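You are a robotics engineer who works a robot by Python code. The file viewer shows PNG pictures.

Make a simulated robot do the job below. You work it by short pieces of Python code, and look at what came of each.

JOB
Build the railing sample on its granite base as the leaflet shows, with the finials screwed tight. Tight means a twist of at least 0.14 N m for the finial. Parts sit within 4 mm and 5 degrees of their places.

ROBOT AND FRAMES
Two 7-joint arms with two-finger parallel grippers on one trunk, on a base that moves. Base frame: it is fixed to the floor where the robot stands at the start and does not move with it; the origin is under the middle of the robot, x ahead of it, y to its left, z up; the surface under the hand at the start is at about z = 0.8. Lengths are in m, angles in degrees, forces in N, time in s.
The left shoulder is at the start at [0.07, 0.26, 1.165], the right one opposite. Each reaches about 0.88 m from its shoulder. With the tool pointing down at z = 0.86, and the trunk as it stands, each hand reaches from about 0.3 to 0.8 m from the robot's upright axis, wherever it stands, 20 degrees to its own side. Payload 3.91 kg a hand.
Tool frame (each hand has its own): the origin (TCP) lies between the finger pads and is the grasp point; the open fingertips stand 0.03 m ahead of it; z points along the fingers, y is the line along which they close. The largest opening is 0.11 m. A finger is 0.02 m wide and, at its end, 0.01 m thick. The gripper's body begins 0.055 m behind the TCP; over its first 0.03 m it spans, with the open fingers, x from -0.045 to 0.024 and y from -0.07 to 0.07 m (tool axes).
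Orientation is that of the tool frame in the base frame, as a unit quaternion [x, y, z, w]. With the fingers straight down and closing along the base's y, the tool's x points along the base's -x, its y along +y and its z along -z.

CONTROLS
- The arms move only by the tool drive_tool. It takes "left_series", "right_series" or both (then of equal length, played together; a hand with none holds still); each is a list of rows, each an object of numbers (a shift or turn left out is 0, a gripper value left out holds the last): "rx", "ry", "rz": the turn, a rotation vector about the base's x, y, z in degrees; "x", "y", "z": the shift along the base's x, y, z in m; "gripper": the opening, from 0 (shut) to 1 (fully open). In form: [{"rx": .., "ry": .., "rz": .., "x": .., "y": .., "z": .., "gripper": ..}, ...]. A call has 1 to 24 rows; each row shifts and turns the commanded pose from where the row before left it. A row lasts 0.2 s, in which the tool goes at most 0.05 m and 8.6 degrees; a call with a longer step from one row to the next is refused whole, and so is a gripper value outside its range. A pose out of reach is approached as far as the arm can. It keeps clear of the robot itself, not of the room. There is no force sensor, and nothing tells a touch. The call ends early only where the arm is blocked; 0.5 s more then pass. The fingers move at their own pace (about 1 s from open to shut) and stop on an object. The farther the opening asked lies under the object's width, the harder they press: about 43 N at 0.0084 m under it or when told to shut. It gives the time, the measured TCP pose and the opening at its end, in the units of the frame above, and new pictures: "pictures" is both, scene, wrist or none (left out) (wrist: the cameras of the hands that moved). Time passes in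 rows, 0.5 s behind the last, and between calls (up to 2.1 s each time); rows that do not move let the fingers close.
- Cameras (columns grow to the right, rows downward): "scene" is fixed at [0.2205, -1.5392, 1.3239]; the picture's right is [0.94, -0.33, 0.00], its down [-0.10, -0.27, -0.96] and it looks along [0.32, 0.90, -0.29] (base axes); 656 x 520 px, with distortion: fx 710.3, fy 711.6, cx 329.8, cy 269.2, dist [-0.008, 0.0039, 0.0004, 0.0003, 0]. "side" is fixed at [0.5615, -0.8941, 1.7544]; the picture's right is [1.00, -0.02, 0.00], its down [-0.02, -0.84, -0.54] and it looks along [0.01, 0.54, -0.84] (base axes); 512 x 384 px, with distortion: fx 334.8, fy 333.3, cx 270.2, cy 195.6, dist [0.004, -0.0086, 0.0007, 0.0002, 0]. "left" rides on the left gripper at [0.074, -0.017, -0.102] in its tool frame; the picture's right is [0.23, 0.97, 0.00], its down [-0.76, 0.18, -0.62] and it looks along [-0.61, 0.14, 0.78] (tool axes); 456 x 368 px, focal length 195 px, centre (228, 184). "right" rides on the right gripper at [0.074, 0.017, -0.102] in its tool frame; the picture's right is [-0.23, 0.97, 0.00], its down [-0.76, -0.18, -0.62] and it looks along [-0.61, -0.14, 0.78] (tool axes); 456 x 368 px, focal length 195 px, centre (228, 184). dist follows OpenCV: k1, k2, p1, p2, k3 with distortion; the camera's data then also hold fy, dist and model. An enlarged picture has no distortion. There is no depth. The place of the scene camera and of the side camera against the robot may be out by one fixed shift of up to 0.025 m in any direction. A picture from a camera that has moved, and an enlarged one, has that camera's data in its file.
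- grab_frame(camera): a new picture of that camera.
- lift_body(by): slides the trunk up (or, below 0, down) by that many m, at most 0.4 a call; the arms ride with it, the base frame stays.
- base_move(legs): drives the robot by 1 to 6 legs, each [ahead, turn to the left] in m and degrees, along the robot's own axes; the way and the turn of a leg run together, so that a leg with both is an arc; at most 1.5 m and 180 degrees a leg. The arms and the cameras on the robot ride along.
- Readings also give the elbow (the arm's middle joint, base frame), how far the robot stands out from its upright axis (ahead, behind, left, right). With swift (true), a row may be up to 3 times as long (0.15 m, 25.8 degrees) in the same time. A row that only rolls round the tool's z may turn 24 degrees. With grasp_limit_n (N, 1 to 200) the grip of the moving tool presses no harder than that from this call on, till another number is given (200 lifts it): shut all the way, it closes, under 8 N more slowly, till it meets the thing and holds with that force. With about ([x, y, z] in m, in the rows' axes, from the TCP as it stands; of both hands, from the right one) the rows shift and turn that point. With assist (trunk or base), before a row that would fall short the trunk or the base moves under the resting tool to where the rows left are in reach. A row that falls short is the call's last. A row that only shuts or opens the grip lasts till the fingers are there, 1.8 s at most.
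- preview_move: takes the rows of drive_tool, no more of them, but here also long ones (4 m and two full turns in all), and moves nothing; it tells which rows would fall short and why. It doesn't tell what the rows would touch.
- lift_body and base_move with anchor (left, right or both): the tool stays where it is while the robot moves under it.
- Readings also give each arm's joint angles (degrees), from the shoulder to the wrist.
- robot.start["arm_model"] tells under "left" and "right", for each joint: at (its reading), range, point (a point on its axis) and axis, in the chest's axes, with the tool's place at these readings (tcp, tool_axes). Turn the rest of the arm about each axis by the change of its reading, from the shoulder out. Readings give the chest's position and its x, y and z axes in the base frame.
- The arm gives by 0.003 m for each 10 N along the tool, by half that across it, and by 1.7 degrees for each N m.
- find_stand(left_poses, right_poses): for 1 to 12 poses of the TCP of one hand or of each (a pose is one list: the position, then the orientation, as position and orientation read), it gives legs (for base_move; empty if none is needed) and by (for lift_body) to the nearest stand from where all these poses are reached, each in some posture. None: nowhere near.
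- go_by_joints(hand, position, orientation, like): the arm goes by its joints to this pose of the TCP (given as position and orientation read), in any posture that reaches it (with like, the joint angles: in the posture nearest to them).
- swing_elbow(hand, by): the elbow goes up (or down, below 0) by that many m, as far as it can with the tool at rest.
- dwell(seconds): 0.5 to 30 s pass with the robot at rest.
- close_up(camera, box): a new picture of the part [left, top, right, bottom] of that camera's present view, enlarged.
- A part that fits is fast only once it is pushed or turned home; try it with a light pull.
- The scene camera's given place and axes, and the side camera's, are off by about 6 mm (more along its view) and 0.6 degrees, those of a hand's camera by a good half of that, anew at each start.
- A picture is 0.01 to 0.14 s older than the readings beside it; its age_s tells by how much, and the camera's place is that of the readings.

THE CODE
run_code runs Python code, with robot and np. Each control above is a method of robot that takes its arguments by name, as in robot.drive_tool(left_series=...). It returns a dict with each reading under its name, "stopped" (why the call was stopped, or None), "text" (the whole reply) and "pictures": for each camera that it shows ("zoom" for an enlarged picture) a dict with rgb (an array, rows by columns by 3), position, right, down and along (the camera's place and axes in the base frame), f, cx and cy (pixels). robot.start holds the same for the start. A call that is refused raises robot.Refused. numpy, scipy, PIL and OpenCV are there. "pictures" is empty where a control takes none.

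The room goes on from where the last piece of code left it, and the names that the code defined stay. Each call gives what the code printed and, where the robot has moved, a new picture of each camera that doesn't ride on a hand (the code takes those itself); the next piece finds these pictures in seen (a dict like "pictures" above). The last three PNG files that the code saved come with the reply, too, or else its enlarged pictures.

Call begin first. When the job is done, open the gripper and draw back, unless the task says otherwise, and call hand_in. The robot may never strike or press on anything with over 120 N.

Request:
begin()

```text
The code runs in /workdir/runs/start0.
clock: 0.0
left_position: [0.6177, 0.1201, 1.074]
left_orientation: [0.001, 1.0, 0.0, 0.002]
left_finger_gap: 0.1101
left_joint angles: [117.7, 3.7, -115.4, 61.6, -83.6, 35.2, 143.6]
left_elbow: [0.4125, 0.2559, 1.3284]
right_position: [0.4649, -0.4052, 1.0822]
right_orientation: [0.0, 1.0, 0.0, 0.0]
right_finger_gap: 0.1101
right_joint angles: [139.4, -11.3, 126.9, 111.5, 49.2, 36.4, 172.5]
right_elbow: [0.3281, -0.2088, 1.4374]
trunk travel left (down, up): [-0.675, 0.265]
robot x, y, heading: [0.0018, -0.0003, -0.0]
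stands out: [0.671, 0.284, 0.338, 0.476]
chest position: [0.001, 0.0005, 1.1653]
chest axes: [[1.0, 0.0, -0.0002], [0.0, 1.0, 0.0001], [0.0002, -0.0001, 1.0]]
at 0 s; pictures: scene, side
```

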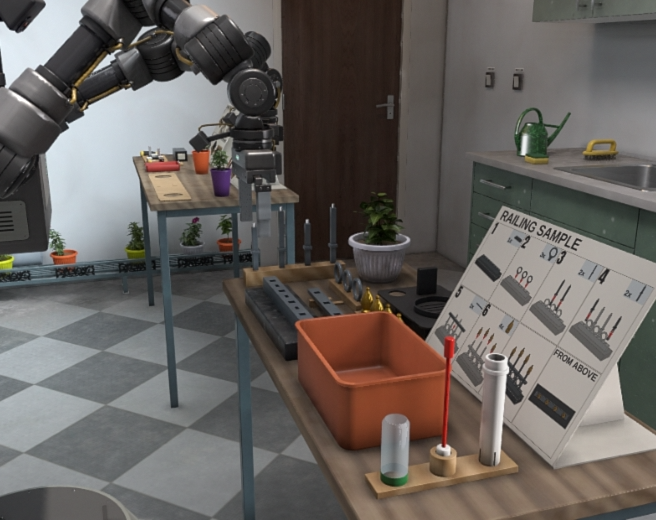

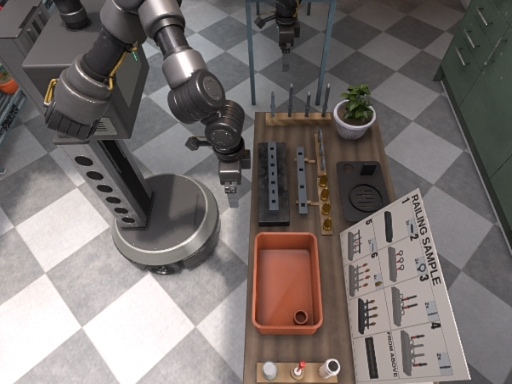

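```python
from PIL import Image
import cv2
def save(p, name, scale=1):
    im=Image.fromarray(p['rgb'] if isinstance(p,dict) else p)
    if scale!=1: im=im.resize((int(im.width*scale),int(im.height*scale)),Image.LANCZOS)
    im.save(name)
r=robot.close_up(camera='scene',box=[420,195,656,480]); print(r['text']); save(r['pictures']['zoom'],'a.png',1.5)
r=robot.close_up(camera='side',box=[330,180,480,384]); save(r['pictures']['zoom'],'b.png',1.5)
r=robot.close_up(camera='side',box=[240,70,400,250]); save(r['pictures']['zoom'],'c.png',1.5)
print(r['pictures']['zoom']['rgb'].shape)
print(robot.start.keys())
print(robot.start['arm_model'])
```

```text
1.83 times; it has an f, cx and cy of its own
(384, 512, 3)
dict_keys(['stopped', 'text', 'clock', 'left_position', 'left_orientation', 'left_finger_gap', 'left_joint angles', 'left_elbow', 'right_position', 'right_orientation', 'right_finger_gap', 'right_joint angles', 'right_elbow', 'trunk travel left (down, up)', 'robot x, y, heading', 'stands out', 'chest position', 'chest axes', 'pictures', 'arm_model'])
{'left': {'at': [117.74, 3.69, -115.4, 61.61, -83.65, 35.15, 143.63], 'range': [[-66.0, 170.0], [-23.0, 147.0], [-147.0, 147.0], [2.0, 144.0], [-84.0, 84.0], [-115.0, 115.0], [-172.0, 172.0]], 'point': [[0.0698, 0.1879, 0.0001], [0.0698, 0.2602, 0.0001], [0.17, 0.2675, 0.0528], [0.4117, 0.2566, 0.165], [0.5809, 0.0947, 0.1621], [0.6169, 0.1212, 0.0988], [0.6169, 0.1211, 0.0438]], 'axis': [[0.0, -1.0, 0.0001], [-0.4656, 0.0001, 0.885], [-0.8832, -0.0644, -0.4646], [0.3962, 0.428, -0.8124], [-0.6576, -0.4852, -0.5763], [-0.5931, 0.8052, -0.0012], [-0.0013, 0.0006, 1.0]], 'slides': [False, False, False, False, False, False, False], 'tcp': [0.6171, 0.1211, -0.0912], 'tool_axes': [[-1.0, -0.0001, -0.0013], [-0.0001, 1.0, -0.0006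], [0.0013, -0.0006, -1.0]]}, 'right': {'at': [139.36, -11.27, 126.86, 111.49, 49.24, 36.36, 172.46], 'range': [[-66.0, 170.0], [-23.0, 147.0], [-147.0, 147.0], [2.0, 144.0], [-84.0, 84.0], [-115.0, 115.0], [-172.0, 172.0]], 'point': [[0.0698, -0.1877, 0.0001], [0.0698, -0.2601, 0.0001], [0.1423, -0.2379, 0.0846], [0.3287, -0.2105, 0.2733], [0.4194, -0.3998, 0.1697], [0.465, -0.4058, 0.1073], [0.465, -0.4058, 0.0523]], 'axis': [[0.0, -1.0, 0.0001], [0.7589, 0.0, -0.6512], [0.6386, 0.1954, 0.7443], [0.5309, 0.5882, -0.61], [0.7983, -0.1056, 0.5929], [0.1312, 0.9914, 0.0], [0.0001, 0.0, -1.0]], 'slides': [False, False, False, False, False, False, False], 'tcp': [0.465, -0.4058, -0.0827], 'tool_axes': [[-1.0, -0.0001, -0.0001], [-0.0001, 1.0, 0.0], [0.0001, 0.0, -1.0]]}}
at 0 s; pictures: a.png, b.png, c.png
```

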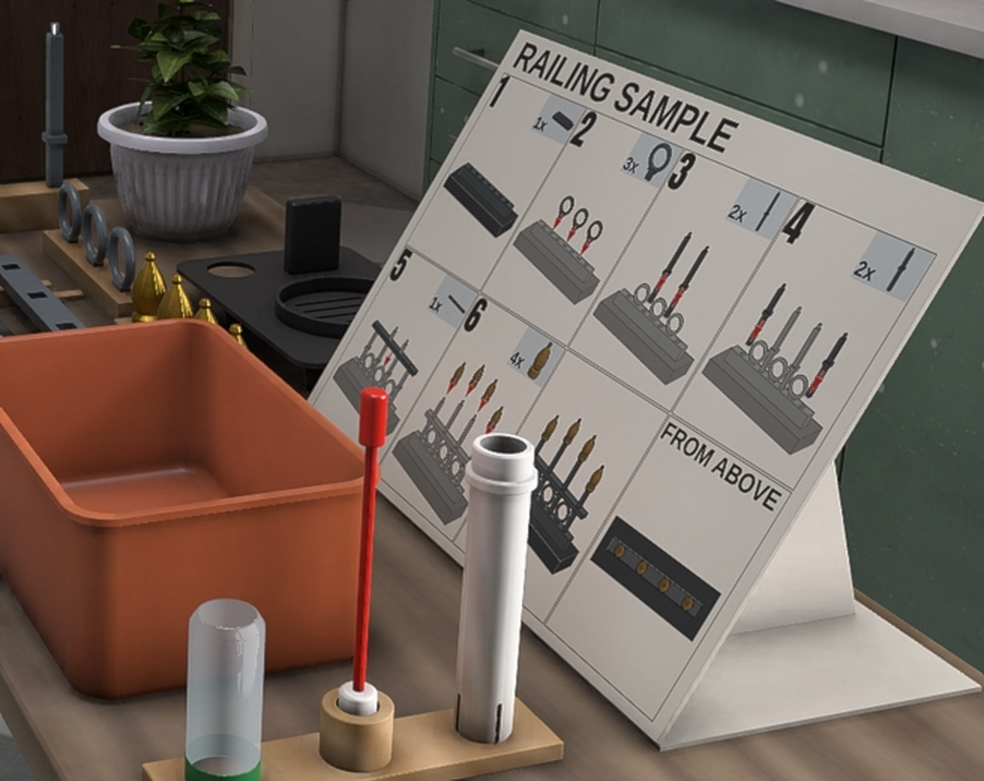

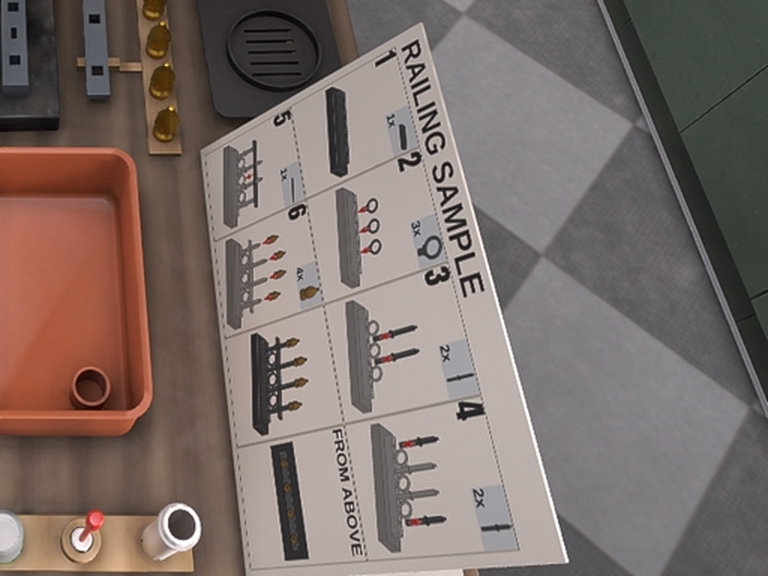

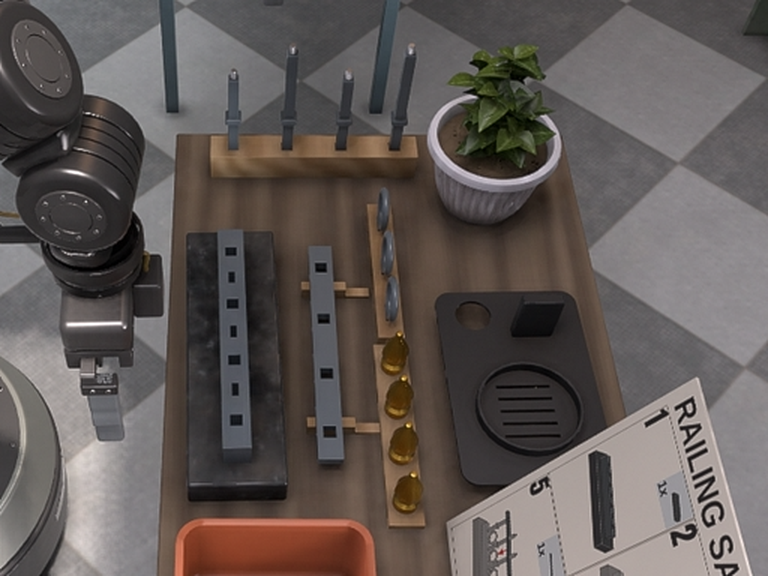

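```python
r=robot.close_up(camera='scene',box=[460,210,560,320]); save(r['pictures']['zoom'],'a.png',1.5)
r=robot.close_up(camera='scene',box=[525,245,645,365]); save(r['pictures']['zoom'],'b.png',1.5)
r=robot.close_up(camera='scene',box=[430,285,600,440]); save(r['pictures']['zoom'],'c.png',1.5)
```

```text
at 0 s; pictures: a.png, b.png, c.png
```

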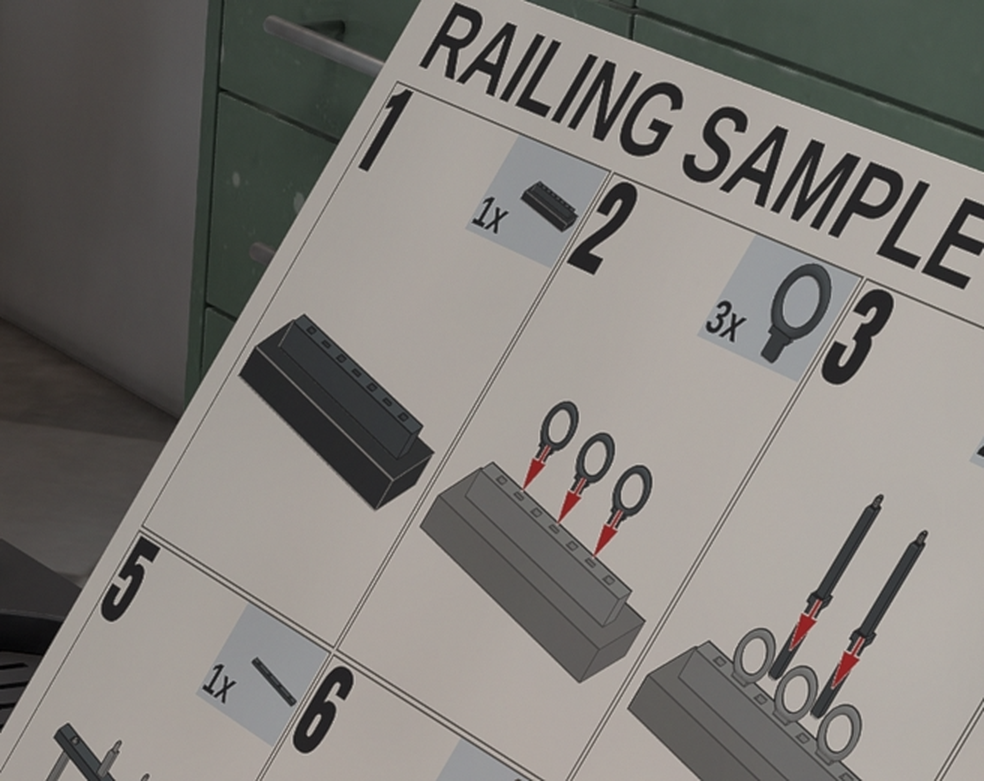

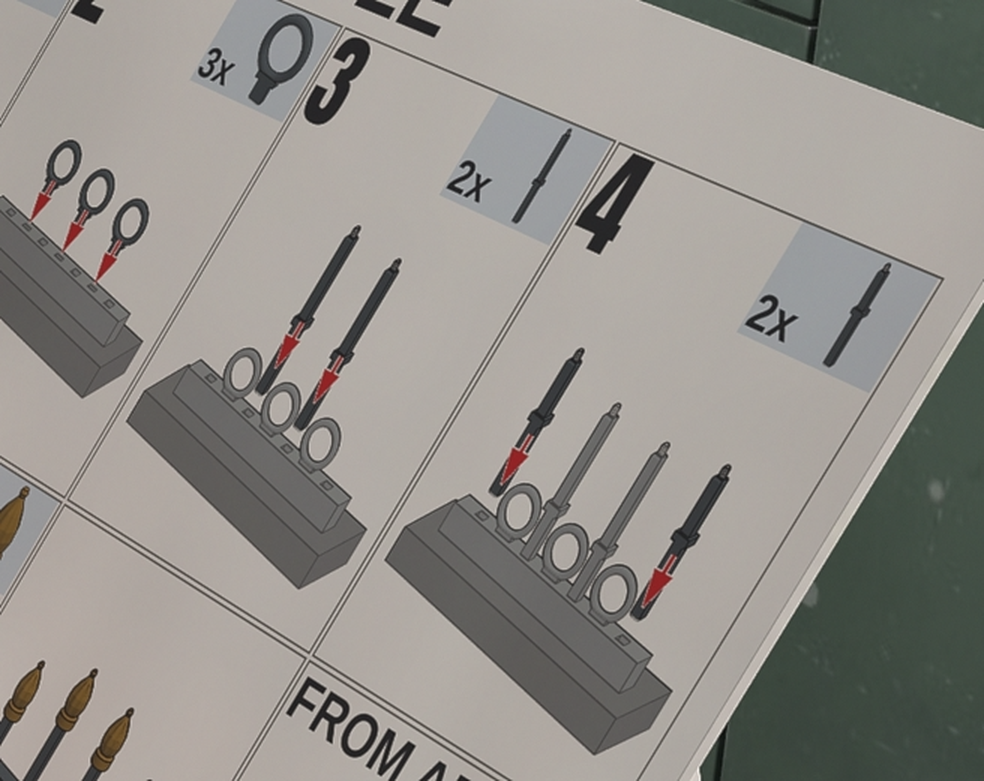

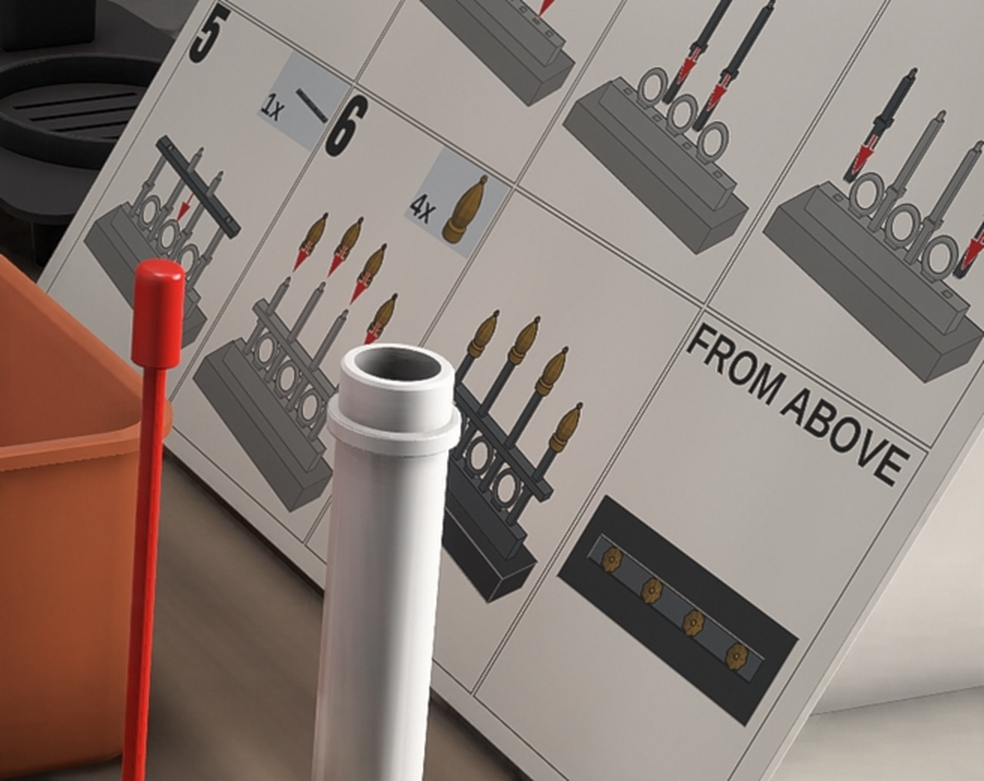

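```python
r=robot.close_up(camera='scene',box=[235,190,415,370]); save(r['pictures']['zoom'],'a.png',1.8)
r=robot.grab_frame(camera='left'); save(r['pictures']['left'],'b.png',2); print({k:v for k,v in r['pictures']['left'].items() if k!='rgb'})
r=robot.grab_frame(camera='right'); save(r['pictures']['right'],'c.png',2); print({k:v for k,v in r['pictures']['right'].items() if k!='rgb'})
for c in ['scene','side']:
    print({k:v for k,v in robot.start['pictures'][c].items() if k!='rgb'})
```

```text
{'position': array([0.5445, 0.1056, 1.1748]), 'right': array([-2.272e-01,  9.738e-01, -1.000e-04]), 'down': array([0.7608, 0.1776, 0.6242]), 'along': array([ 0.6079,  0.1417, -0.7813]), 'f': 195.2, 'cx': 228.0, 'cy': 184.0, 'age_s': 0.077}
{'position': array([ 0.3913, -0.3885,  1.184 ]), 'right': array([ 2.265e-01,  9.741e-01, -1.000e-04]), 'down': array([ 0.7623, -0.1771,  0.6225]), 'along': array([ 0.6063, -0.141 , -0.7826]), 'f': 195.2, 'cx': 228.0, 'cy': 184.0, 'age_s': 0.075}
{'position': array([ 0.2205, -1.5392,  1.3239]), 'right': array([ 0.9438, -0.3304,  0.    ]), 'down': array([-0.0961, -0.2745, -0.9568]), 'along': array([ 0.3161,  0.9031, -0.2908]), 'f': 710.3, 'cx': 329.8, 'cy': 269.2, 'fy': 711.6, 'dist': array([-0.008 ,  0.0039,  0.0004,  0.0003,  0.    ]), 'model': 'radial', 'age_s': 0.061}
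{'position': array([ 0.5615, -0.8941,  1.7544]), 'right': array([ 0.9998, -0.0211,  0.    ]), 'down': array([-0.0177, -0.8397, -0.5427]), 'along': array([ 0.0114,  0.5426, -0.8399]), 'f': 334.8, 'cx': 270.2, 'cy': 195.6, 'fy': 333.3, 'dist': array([ 0.004 , -0.0086,  0.0007,  0.0002,  0.    ]), 'model': 'radial', 'age_s': 0.095}
at 0 s; pictures: a.png, b.png, c.png
```

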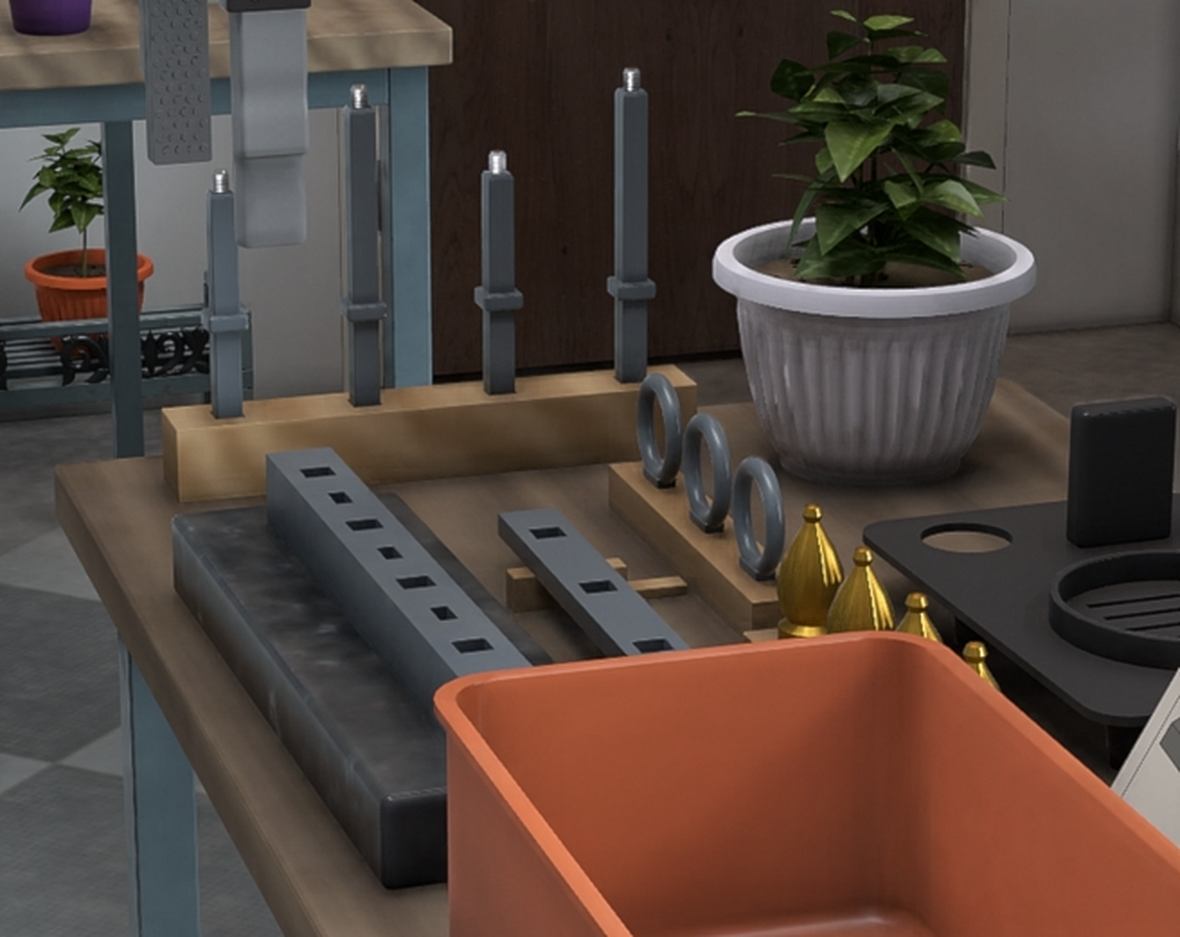

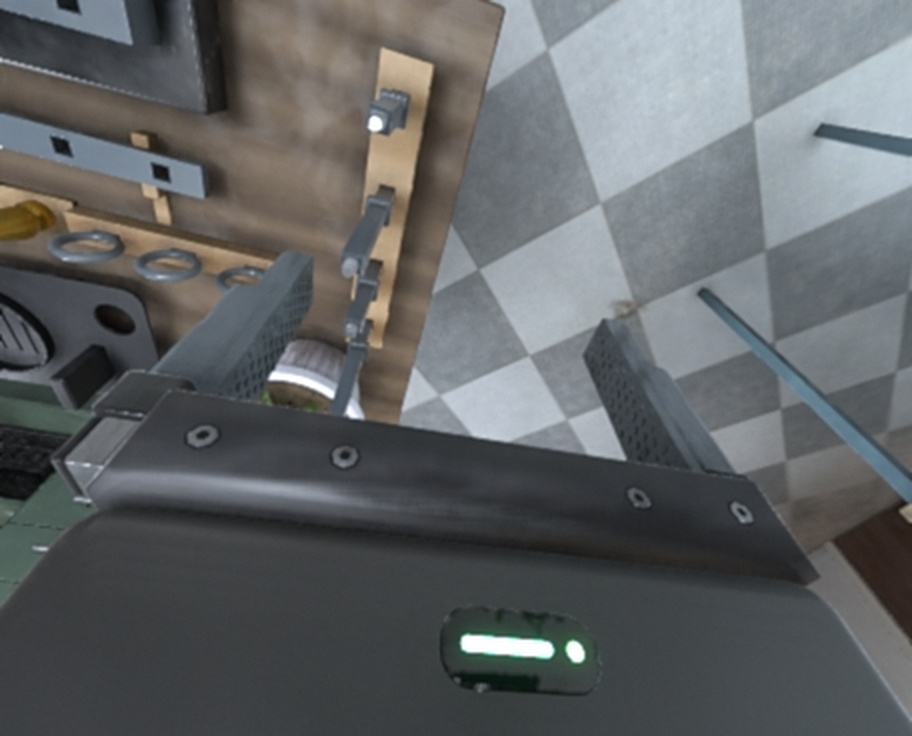

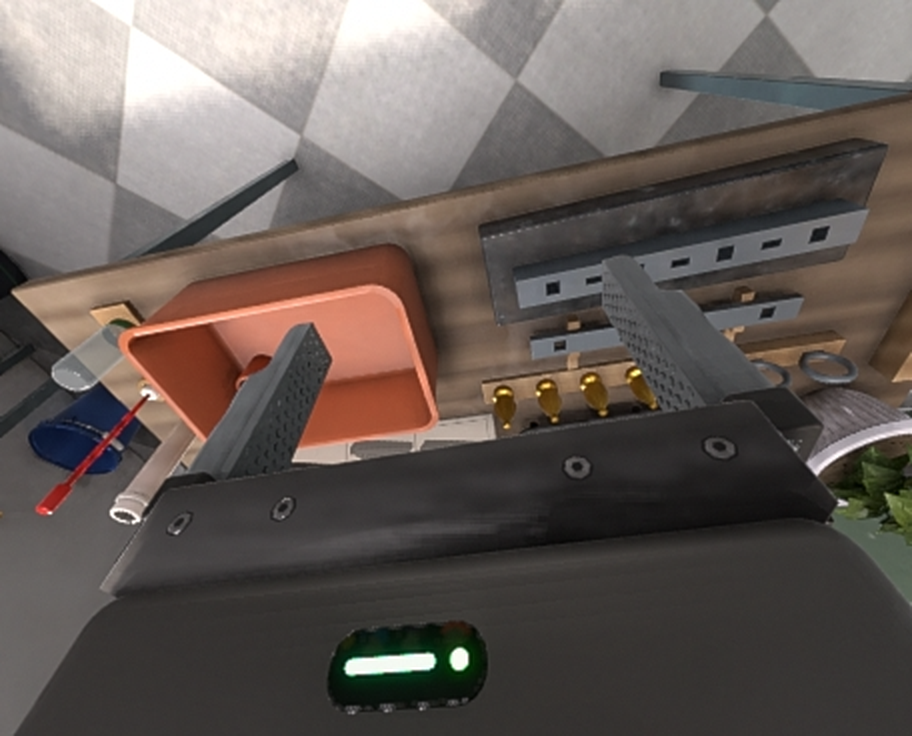

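```python
from scipy.spatial.transform import Rotation as Rot
np.set_printoptions(precision=4,suppress=True,linewidth=160)
def ray(p,u,v):
    fy=p.get('fy',p['f'])
    x=(u-p['cx'])/p['f']; y=(v-p['cy'])/fy
    if 'dist' in p and p['dist'] is not None:
        K=np.array([[p['f'],0,p['cx']],[0,fy,p['cy']],[0,0,1]])
        x,y=cv2.undistortPoints(np.array([[[u,v]]],float),K,np.array(p['dist'],float))[0,0]
    d=np.array(p['along'])+x*np.array(p['right'])+y*np.array(p['down'])
    return np.array(p['position']),d/np.linalg.norm(d)
def onz(p,u,v,z):
    o,d=ray(p,u,v); return o+d*(z-o[2])/d[2]
def proj(p,X):
    d=np.array(X)-p['position']; z=d@p['along']
    return np.array([p['cx']+p['f']*(d@p['right'])/z,p['cy']+p.get('fy',p['f'])*(d@p['down'])/z]).T
def tri(rays):
    A=np.zeros((3,3));b=np.zeros(3)
    for o,d in rays:
        M=np.eye(3)-np.outer(d,d);A+=M;b+=M@o
    X=np.linalg.solve(A,b)
    return X,[float(np.linalg.norm((np.eye(3)-np.outer(d,d))@(X-o))) for o,d in rays]
L0=robot.grab_frame(camera='left')['pictures']['left']; R0=robot.grab_frame(camera='right')['pictures']['right']
Zs=robot.close_up(camera='scene',box=[235,190,415,370])['pictures']['zoom']
Zd=robot.close_up(camera='side',box=[240,70,400,250])['pictures']['zoom']
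print({k:v for k,v in Zs.items() if k!='rgb'})
pts={'hole_far':((318,471),(231,251)),'hole2':((364,524),(232,303)),'hole4':((472,645),(236,420)),
'bar1':((221,172),(234,71)),'bar2':((359,87),(293,46)),'bar3':((497,152),(348,73)),'bar4':((631,70),(411,46)),
'ring1':((655,373),(383,189)),'ring3':((756,457),(392,279)),'fin1':((812,506),(399,334)),'fin4':((975,643),(413,474)),
'rail1':((547,532),(321,267)),'rail2':((597,585),(323,318)),'table':((56,466),(177,134)),'granite':((385,797),(188,487))}
for k,(a,b) in pts.items():
    print(k,*tri([ray(Zs,a[0]/1.8,a[1]/1.8),ray(Zd,b[0]/1.5,b[1]/1.5)]))
r=robot.close_up(camera='side',box=[335,215,400,340]); save(np.rot90(r['pictures']['zoom']['rgb'],1),'a.png',2)
r=robot.close_up(camera='scene',box=[420,290,530,400]); save(r['pictures']['zoom'],'b.png',1.8)
r=robot.close_up(camera='scene',box=[490,335,600,445]); save(r['pictures']['zoom'],'c.png',1.8)
```

```text
{'position': array([ 0.2205, -1.5392,  1.3239]), 'right': array([ 0.9438, -0.3304,  0.    ]), 'down': array([-0.0961, -0.2745, -0.9568]), 'along': array([ 0.3161,  0.9031, -0.2908]), 'f': 2059.0, 'cx': 341.9, 'cy': 229.2, 'age_s': 0.061}
hole_far [ 0.5862 -0.1145  0.8536] [0.0020380544135786254, 0.002038054413578652]
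hole2 [ 0.5856 -0.1874  0.8537] [0.002107684127733229, 0.0021076841277332028]
hole4 [ 0.5855 -0.3349  0.8543] [0.001571478306819923, 0.001571478306819817]
bar1 [0.5943 0.0818 0.9371] [0.0024350019482706556, 0.0024350019482705246]
bar2 [0.6597 0.0795 0.9725] [0.002472750012953289, 0.0024727500129532705]
bar3 [0.7241 0.0744 0.9381] [0.0026403692683190684, 0.00264036926831892]
bar4 [0.7914 0.0777 0.9717] [0.0026972781357482464, 0.0026972781357485483]
ring1 [ 0.7651 -0.0262  0.8546] [0.003718093236746905, 0.0037180932367470074]
ring3 [ 0.7614 -0.1602  0.8552] [0.003932538431111002, 0.003932538431111051]
fin1 [ 0.7588 -0.2342  0.8566] [0.0018177305540829484, 0.0018177305540827066]
fin4 [ 0.7536 -0.4016  0.8577] [0.0017571870609565917, 0.0017571870609568983]
rail1 [ 0.6896 -0.1044  0.8119] [0.0018542616169596807, 0.0018542616169597839]
rail2 [ 0.6867 -0.1785  0.813 ] [0.0019700807378355734, 0.0019700807378350872]
table [0.5236 0.1444 0.7846] [0.0026473415209052873, 0.002647341520905238]
granite [ 0.5363 -0.3932  0.8249] [0.0010084641965766267, 0.0010084641965768578]
at 0 s; pictures: a.png, b.png, c.png
```

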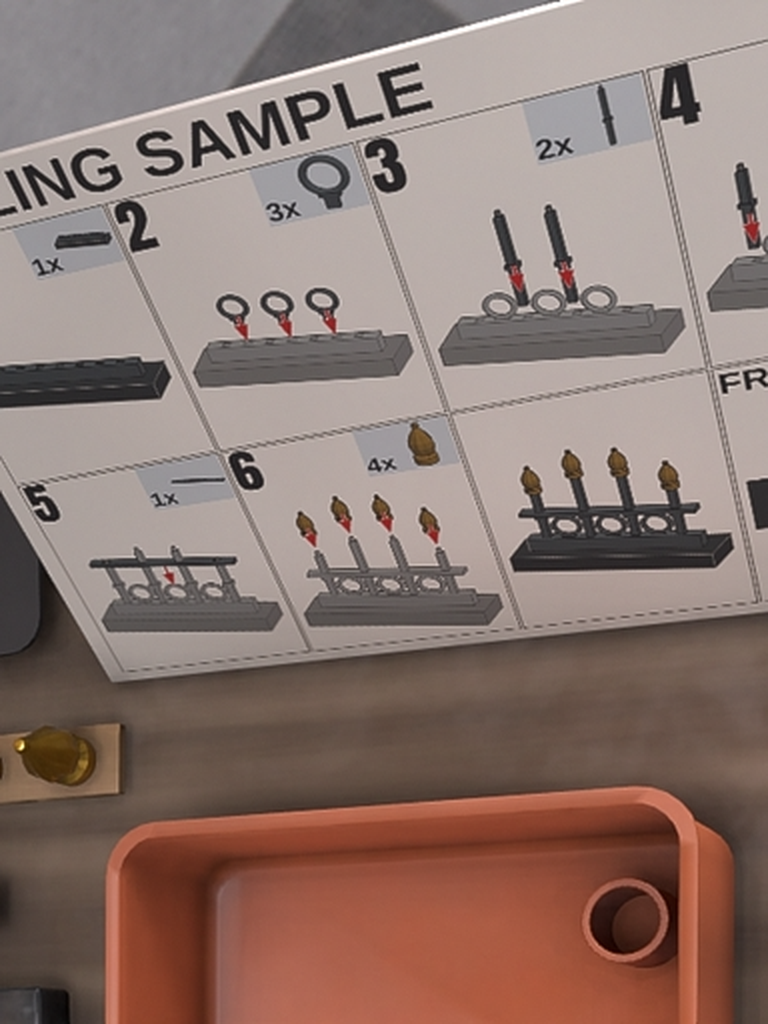

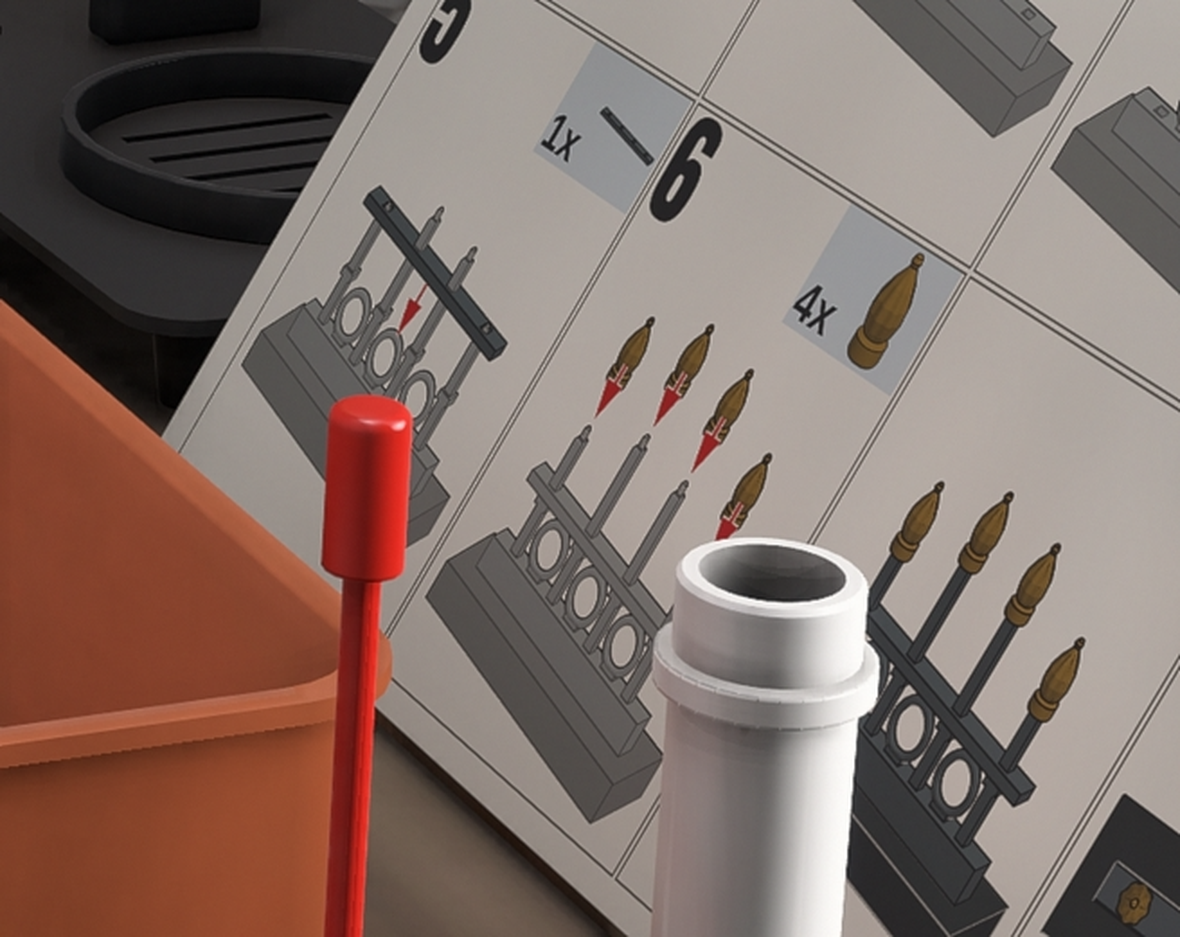

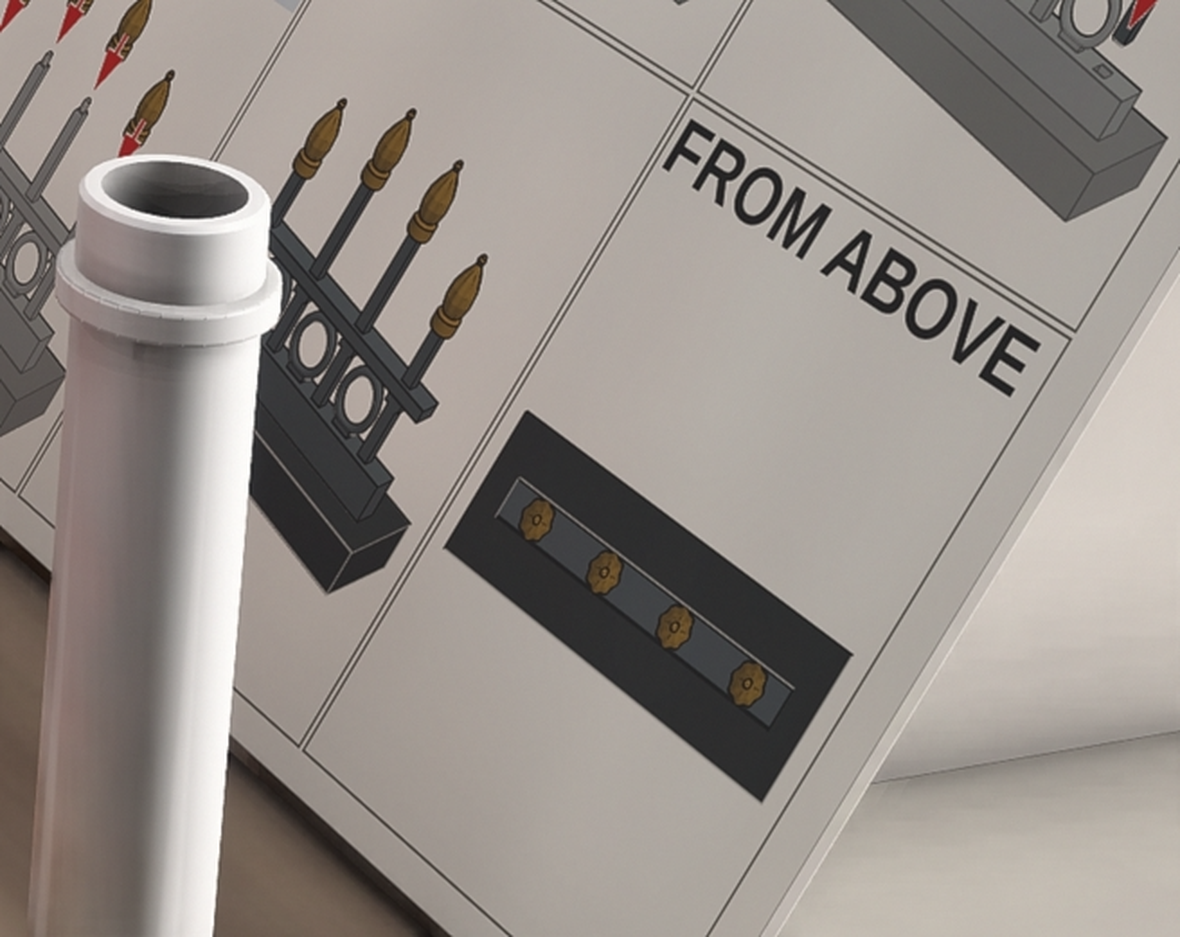

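```python
R0m=Rot.from_quat([0,1,0,0])
def ori(yaw=0,tilt=None):
    R=Rot.from_euler('z',yaw,degrees=True)*R0m
    if tilt is not None: R=Rot.from_rotvec(tilt,degrees=True)*R
    return R
def P(p,R): return list(map(float,p))+list(map(float,R.as_quat()))
poses=[P([0.79,0.08,0.96],ori(90)),P([0.79,0.08,1.08],ori(90)),P([0.765,-0.026,0.86],ori(90)),P([0.755,-0.40,0.85],ori(90)),P([0.755,-0.40,1.1],ori(90)),
P([0.586,-0.11,0.9],ori(90)),P([0.586,-0.11,1.12],ori(90)),P([0.586,-0.335,0.9],ori(90)),P([0.586,-0.335,1.12],ori(90)),P([0.594,0.08,1.08],ori(90))]
r=robot.find_stand(right_poses=poses); print(r['text'])
r=robot.preview_move(right_series=[{'rz':90},{'x':0.12,'y':0.2}]); print(r['text'])
```

```text
legs: [[0.0, 33.7], [0.2704, 0.0], [0.0, -33.7]]
by: 0.0
right hand would fall short: row 2 (row 2: the arm would meet the robot's body; short by 0.093 m and 0.0 degrees; another posture of the arm reaches the last pose; with assist the robot looks for a place from which the rows are in reach)
at 0 s; pictures: scene, side
```

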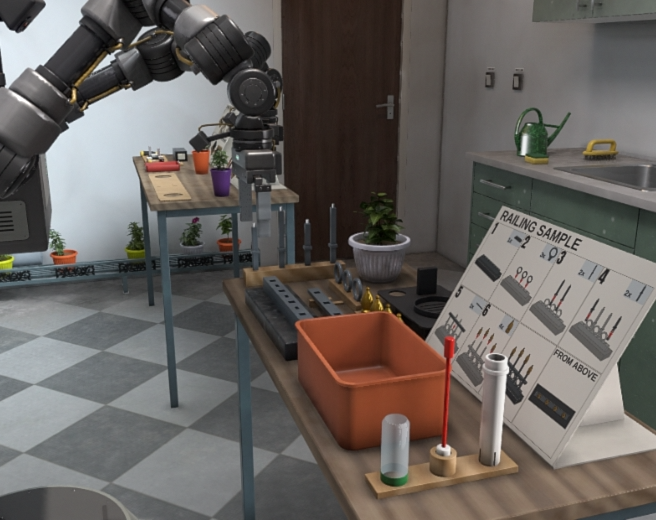

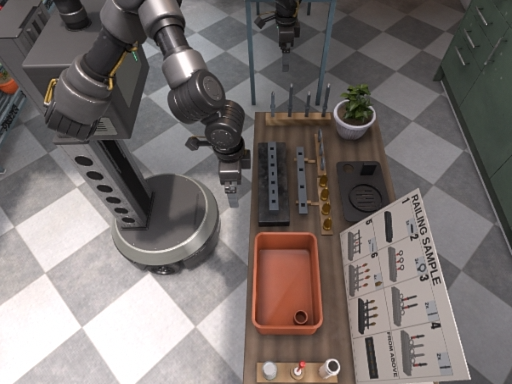

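```python
from scipy.optimize import least_squares
AM=robot.start['arm_model']
def fk(hand,q,full=False):
    m=AM[hand]; R=np.eye(3); t=np.zeros(3); pts=[]
    for i in range(7):
        a=np.array(m['axis'][i]); a=a/np.linalg.norm(a); p=np.array(m['point'][i])
        pts.append(R@p+t)
        Ri=Rot.from_rotvec(a*np.radians(q[i]-m['at'][i])).as_matrix()
        t=R@(p-Ri@p)+t; R=R@Ri
    T=np.array(m['tool_axes']).T
    return (R@np.array(m['tcp'])+t, R@T, pts) if full else (R@np.array(m['tcp'])+t, R@T)
def ik(hand,p,R,q0,chest,w=0.002):
    rg=np.array(AM[hand]['range']); Rm=R.as_matrix(); mid=rg.mean(1); half=(rg[:,1]-rg[:,0])/2
    def f(q):
        a,B=fk(hand,q)
        return np.r_[(a+chest-p)*10,Rot.from_matrix(B@Rm.T).as_rotvec(),w*((q-mid)/half)**3]
    s=least_squares(f,np.clip(q0,rg[:,0]+.1,rg[:,1]-.1),bounds=(rg[:,0],rg[:,1]),max_nfev=60)
    return s.x,np.linalg.norm(s.fun[:6])
rng=np.random.default_rng(0)
for hand in ['right','left']:
  for p in [[0.586,-0.22,0.95],[0.79,0.08,1.05],[0.755,-0.40,0.86]]:
    for ch in [[0.15,0,1.165]]:
        ch=np.array(ch); sols=[]
        rg=np.array(AM[hand]['range'])
        for k in range(8):
            q,e=ik(hand,np.array(p),ori(90 if hand=='right' else -90),rng.uniform(rg[:,0],rg[:,1]),ch)
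            if e<2e-3 and not any(np.abs(q-s).max()<15 for s in sols):
                sols.append(q); print(hand,p,q.round(0),'elbow',(fk(hand,q,True)[2][3]+ch).round(2))
        if not sols: print(hand,p,'none')
```

```text
right [0.586, -0.22, 0.95] [ 118.   31. -120.  126.  -64.   11.   91.] elbow [ 0.53 -0.43  1.31]
right [0.79, 0.08, 1.05] none
right [0.755, -0.4, 0.86] [ 94.  -9. 108.  69.  75.  10. 119.] elbow [ 0.6  -0.23  1.18]
right [0.755, -0.4, 0.86] [ 100.   37. -122.   71.  -67.   16.   36.] elbow [ 0.54 -0.46  1.2 ]
left [0.586, -0.22, 0.95] none
left [0.79, 0.08, 1.05] [ 116.   -6. -127.   51.  -76.   45.   54.] elbow [0.56 0.19 1.31]
left [0.755, -0.4, 0.86] none
at 0 s; pictures: none, as the robot has not moved
```

```python
def ik2(hand,p,R,q0,chest):
    rg=np.array(AM[hand]['range']); Rm=R.as_matrix(); mid=rg.mean(1); half=(rg[:,1]-rg[:,0])/2
    def f(q):
        a,B=fk(hand,q)
        return np.r_[(a+chest-p)*10,Rot.from_matrix(B@Rm.T).as_rotvec(),0.01*((q-mid)/half)**5]
    s=least_squares(f,q0,bounds=(rg[:,0],rg[:,1]),max_nfev=40)
    return s.x,np.linalg.norm(s.fun[:6]),np.min(np.minimum(s.x-rg[:,0],rg[:,1]-s.x)[:6])
W=[[0.79,0.08,0.95],[0.79,0.08,1.05],[0.765,-0.026,0.86],[0.755,-0.40,0.85],[0.755,-0.40,1.0],[0.586,-0.11,0.9],[0.586,-0.11,1.1],[0.586,-0.335,0.9],[0.586,-0.335,1.1],[0.594,0.08,1.05]]
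import time
t=time.time()
for ch in [[0.15,0,1.165],[0.18,0.1,1.165],[0.18,0.1,1.28],[0.18,0.1,1.08],[0.18,0.0,1.28],[0.18,0.05,1.22]]:
    out=[]
    for p in W:
        q,e,m=ik2('right',np.array(p),ori(90),np.array([110,25,-115,90,-60,15,80.]),np.array(ch))
        out.append('%4.0f%s'%(m,'' if e<3e-3 else '!'))
    print(ch,' '.join(out))
print(time.time()-t)
```

```text
[0.15, 0, 1.165]    0!    0!   15   17   12   22   22   15   11   11
[0.18, 0.1, 1.165]   15   12   19   15    9   13   17   11    4   24
[0.18, 0.1, 1.28]   14   15   20   21   14   19   12   17    7   23
[0.18, 0.1, 1.08]   13    7   19   12    2   12   15    7    0   23
[0.18, 0.0, 1.28]    0!    0!   16   21   16   20   18   18   13   10
[0.18, 0.05, 1.22]    6    5   19   18   12   19   15   15    9   18
9.107902765274048
at 0 s; pictures: none, as the robot has not moved
```

```python
r=robot.lift_body(by=0.10); print(r['text'])
ch=np.array(r['chest position'])
q,e,m=ik2('right',np.array([0.45,-0.40,1.17]),ori(90),np.array([110,25,-115,90,-60,15,80.]),ch); print(q,e,m)
r=robot.go_by_joints(hand='right',position=[0.45,-0.40,1.17],orientation=list(ori(90).as_quat()),like=list(q)); print(r['text'])
```

```text
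clock: 1.8
left_position: [0.6193, 0.1218, 1.1719]
left_orientation: [0.001, 1.0, -0.001, 0.001]
left_finger_gap: 0.1101
left_joint angles: [117.8, 3.7, -115.4, 61.5, -83.8, 35.3, 143.5]
left_elbow: [0.4122, 0.2562, 1.4304]
right_position: [0.466, -0.4053, 1.1804]
right_orientation: [0.0, 1.0, 0.0, -0.001]
right_finger_gap: 0.1101
right_joint angles: [139.4, -11.3, 126.8, 111.4, 49.4, 36.6, 172.6]
right_elbow: [0.3276, -0.2086, 1.5362]
trunk travel left (down, up): [-0.775, 0.165]
robot x, y, heading: [0.0018, -0.0003, -0.0]
stands out: [0.672, 0.284, 0.338, 0.476]
chest position: [0.0014, -0.0, 1.2635]
chest axes: [[1.0, 0.0, -0.0008], [0.0, 1.0, 0.0], [0.0008, 0.0, 1.0]]
[ 143.5557   49.0988 -135.6128  114.1858  -75.8078   28.7494   55.0836] 7.5062289650331e-05 8.192226478122095
Traceback (most recent call last):
  File "code8", line 5, in <module>
    r=robot.go_by_joints(hand='right',position=[0.45,-0.40,1.17],orientation=list(ori(90).as_quat()),like=list(q)); print(r['text'])
Refused: it found no way there; nothing moved
at 2 s; pictures: scene, side
```

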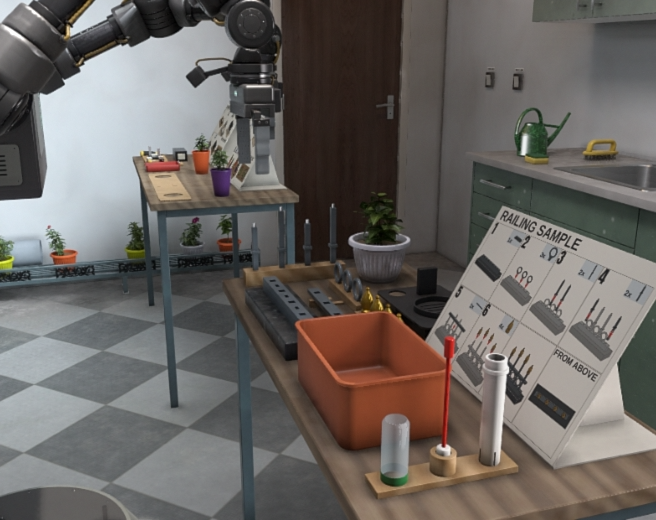

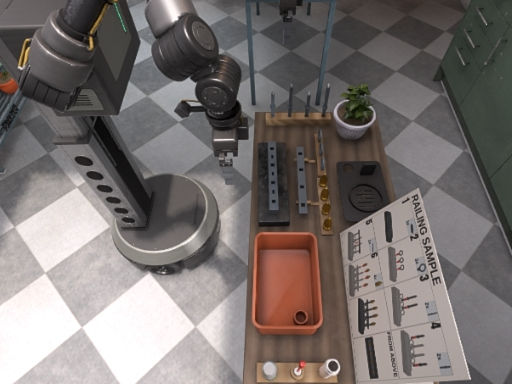

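```python
qs=[[139.4,-11.3,126.8,111.4,49.4,36.6,172.6],[80,0,90,110,50,0,130],[40,10,0,110,0,0,90],[85,35,-85,110,-50,0,70],[125,35,-125,105,-70,25,70]]
for a,b in zip(qs[:-1],qs[1:]):
    for s in np.linspace(0,1,5):
        q=np.array(a)*(1-s)+np.array(b)*s
        p,B,pts=fk('right',q,True)
        print(q.round(0),(p+ch).round(2),B[:,2].round(2),(pts[3]+ch).round(2))
```

```text
[139. -11. 127. 111.  49.  37. 173.] [ 0.47 -0.41  1.18] [-0.  0. -1.] [ 0.33 -0.21  1.54]
[125.  -8. 118. 111.  50.  27. 162.] [ 0.44 -0.48  1.11] [-0.08 -0.11 -0.99] [ 0.39 -0.23  1.47]
[110.  -6. 108. 111.  50.  18. 151.] [ 0.4  -0.55  1.05] [-0.18 -0.26 -0.95] [ 0.43 -0.25  1.38]
[ 95.  -3.  99. 110.  50.   9. 141.] [ 0.35 -0.62  1.02] [-0.28 -0.43 -0.86] [ 0.45 -0.27  1.29]
[ 80.   0.  90. 110.  50.   0. 130.] [ 0.3  -0.68  1.02] [-0.35 -0.6  -0.72] [ 0.44 -0.29  1.2 ]
[ 80.   0.  90. 110.  50.   0. 130.] [ 0.3  -0.68  1.02] [-0.35 -0.6  -0.72] [ 0.44 -0.29  1.2 ]
[ 70.   2.  68. 110.  38.   0. 120.] [ 0.3  -0.76  1.21] [-0.39 -0.91 -0.15] [ 0.43 -0.31  1.15]
[ 60.   5.  45. 110.  25.   0. 110.] [ 0.38 -0.7   1.39] [-0.18 -0.87  0.46] [ 0.41 -0.31  1.1 ]
[ 50.   8.  22. 110.  12.   0. 100.] [ 0.51 -0.54  1.47] [ 0.18 -0.5   0.84] [ 0.38 -0.32  1.05]
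[ 40.  10.   0. 110.   0.   0.  90.] [ 0.61 -0.3   1.41] [0.5  0.06 0.86] [ 0.33 -0.33  1.  ]
[ 40.  10.   0. 110.   0.   0.  90.] [ 0.61 -0.3   1.41] [0.5  0.06 0.86] [ 0.33 -0.33  1.  ]
[ 51.  16. -21. 110. -12.   0.  85.] [ 0.58 -0.1   1.43] [0.35 0.61 0.71] [ 0.38 -0.36  1.06]
[ 62.  22. -42. 110. -25.   0.  80.] [0.54 0.03 1.34] [0.21 0.94 0.28] [ 0.4  -0.39  1.12]
[ 74.  29. -64. 110. -38.   0.  75.] [0.53 0.04 1.19] [ 0.14  0.95 -0.27] [ 0.41 -0.42  1.18]
[ 85.  35. -85. 110. -50.   0.  70.] [ 0.53 -0.06  1.06] [ 0.14  0.67 -0.73] [ 0.4  -0.45  1.24]
[ 85.  35. -85. 110. -50.   0.  70.] [ 0.53 -0.06  1.06] [ 0.14  0.67 -0.73] [ 0.4  -0.45  1.24]
[ 95.  35. -95. 109. -55.   6.  70.] [ 0.53 -0.1   1.05] [ 0.09  0.52 -0.85] [ 0.4  -0.45  1.29]
[ 105.   35. -105.  108.  -60.   12.   70.] [ 0.53 -0.16  1.06] [ 0.05  0.34 -0.94] [ 0.39 -0.45  1.34]
[ 115.   35. -115.  106.  -65.   19.   70.] [ 0.53 -0.23  1.08] [ 0.02  0.16 -0.99] [ 0.37 -0.45  1.39]
[ 125.   35. -125.  105.  -70.   25.   70.] [ 0.52 -0.29  1.11] [-0.02  0.01 -1.  ] [ 0.35 -0.46  1.44]
at 2 s; pictures: none, as the robot has not moved
```

```python
qs=[[139.4,-11.3,126.8,111.4,49.4,36.6,172.6],[105,-5,95,100,45,10,140],[70,-5,45,95,20,0,110],[52,20,0,90,0,0,90],[80,55,-55,100,-30,0,70],[125,50,-115,105,-65,20,60]]
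for a,b in zip(qs[:-1],qs[1:]):
    for s in np.linspace(0,1,4):
        q=np.array(a)*(1-s)+np.array(b)*s
        p,B,pts=fk('right',q,True)
        print(q.round(0),(p+ch).round(2),B[:,2].round(2),(pts[3]+ch).round(2))
```

```text
[139. -11. 127. 111.  49.  37. 173.] [ 0.47 -0.41  1.18] [-0.  0. -1.] [ 0.33 -0.21  1.54]
[128.  -9. 116. 108.  48.  28. 162.] [ 0.47 -0.49  1.15] [ 0.   -0.19 -0.98] [ 0.38 -0.23  1.49]
[116.  -7. 106. 104.  46.  19. 151.] [ 0.46 -0.58  1.13] [-0.02 -0.41 -0.91] [ 0.41 -0.24  1.43]
[105.  -5.  95. 100.  45.  10. 140.] [ 0.46 -0.66  1.13] [-0.04 -0.62 -0.79] [ 0.44 -0.26  1.36]
[105.  -5.  95. 100.  45.  10. 140.] [ 0.46 -0.66  1.13] [-0.04 -0.62 -0.79] [ 0.44 -0.26  1.36]
[ 93.  -5.  78.  98.  37.   7. 130.] [ 0.44 -0.73  1.22] [-0.13 -0.89 -0.43] [ 0.45 -0.26  1.29]
[ 82.  -5.  62.  97.  28.   3. 120.] [ 0.47 -0.73  1.33] [-0.07 -1.    0.  ] [ 0.45 -0.25  1.22]
[ 70.  -5.  45.  95.  20.   0. 110.] [ 0.55 -0.66  1.41] [ 0.14 -0.91  0.4 ] [ 0.43 -0.25  1.15]
[ 70.  -5.  45.  95.  20.   0. 110.] [ 0.55 -0.66  1.41] [ 0.14 -0.91  0.4 ] [ 0.43 -0.25  1.15]
[ 64.   3.  30.  93.  13.   0. 103.] [ 0.58 -0.6   1.49] [ 0.23 -0.68  0.69] [ 0.42 -0.3   1.12]
[58. 12. 15. 92.  7.  0. 97.] [ 0.64 -0.5   1.5 ] [ 0.4  -0.36  0.84] [ 0.4  -0.34  1.09]
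[52. 20.  0. 90.  0.  0. 90.] [ 0.7  -0.4   1.44] [ 0.62 -0.    0.79] [ 0.37 -0.39  1.07]
[52. 20.  0. 90.  0.  0. 90.] [ 0.7  -0.4   1.44] [ 0.62 -0.    0.79] [ 0.37 -0.39  1.07]
[ 61.  32. -18.  93. -10.   0.  83.] [ 0.69 -0.28  1.48] [0.6  0.43 0.67] [ 0.37 -0.45  1.13]
[ 71.  43. -37.  97. -20.   0.  77.] [ 0.68 -0.23  1.43] [0.64 0.68 0.35] [ 0.35 -0.51  1.19]
[ 80.  55. -55. 100. -30.   0.  70.] [ 0.67 -0.25  1.33] [ 0.72  0.69 -0.05] [ 0.31 -0.56  1.24]
[ 80.  55. -55. 100. -30.   0.  70.] [ 0.67 -0.25  1.33] [ 0.72  0.69 -0.05] [ 0.31 -0.56  1.24]
[ 95.  53. -75. 102. -42.   7.  67.] [ 0.64 -0.21  1.26] [ 0.56  0.72 -0.41] [ 0.32 -0.55  1.29]
[110.  52. -95. 103. -53.  13.  63.] [ 0.6  -0.24  1.2 ] [ 0.4   0.56 -0.73] [ 0.32 -0.54  1.35]
[ 125.   50. -115.  105.  -65.   20.   60.] [ 0.55 -0.32  1.16] [ 0.23  0.27 -0.93] [ 0.3  -0.53  1.4 ]
at 2 s; pictures: none, as the robot has not moved
```

```python
for q in qs[1:]:
    p,B=fk('right',q)
    r=robot.go_by_joints(hand='right',position=list(p+ch),orientation=list(Rot.from_matrix(B).as_quat()),like=list(map(float,q)))
    ch=np.array(r['chest position'])
    print(r['stopped'],r['right_position'],r['right_joint angles'],ch)
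```

```text
None [0.4568, -0.6586, 1.1345] [104.4, -4.9, 95.0, 99.6, 45.1, 10.0, 140.7] [-0.0008 -0.      1.2679]
None [0.5499, -0.6561, 1.4098] [96.4, -15.3, 92.5, 94.9, -24.9, -0.9, 85.8] [ 0.0008 -0.0009  1.2683]
None [0.7008, -0.4014, 1.4492] [125.8, -0.2, 140.1, 84.3, 57.0, -102.5, -127.4] [0.0005 0.0005 1.2648]
Traceback (most recent call last):
  File "code11", line 4, in <module>
    r=robot.go_by_joints(hand='right',position=list(p+ch),orientation=list(Rot.from_matrix(B).as_quat()),like=list(map(float,q)))
Refused: it found no way there; nothing moved
at 11 s; pictures: scene, side
```

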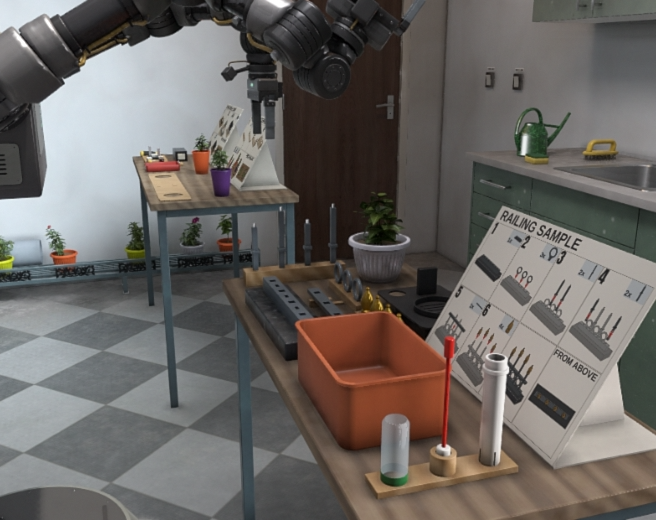

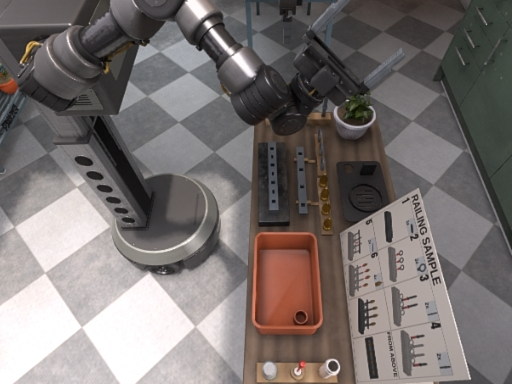

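```python
r=robot.swing_elbow(hand='right',by=-0.3); print(r['text'])
```

```text
clock: 11.5
left_position: [0.6171, 0.1209, 1.1732]
left_orientation: [0.001, 1.0, 0.0, 0.001]
left_finger_gap: 0.1101
left_joint angles: [117.7, 3.7, -115.3, 61.6, -83.7, 35.1, 143.6]
left_elbow: [0.4115, 0.2574, 1.4303]
right_position: [0.7009, -0.4011, 1.4493]
right_orientation: [0.187, 0.267, 0.544, 0.773]
right_finger_gap: 0.1101
right_joint angles: [121.1, -0.6, 132.1, 78.8, 80.0, -105.9, -143.5]
right_elbow: [0.4026, -0.2791, 1.4422]
right hand out of reach, approached as far as the arm can: row 1
trunk travel left (down, up): [-0.775, 0.165]
robot x, y, heading: [0.0018, -0.0003, -0.0]
stands out: [0.771, 0.284, 0.338, 0.5]
chest position: [0.0006, 0.0004, 1.2644]
chest axes: [[1.0, 0.0, -0.0004], [0.0, 1.0, 0.0002], [0.0004, -0.0002, 1.0]]
at 12 s; pictures: scene, side
```

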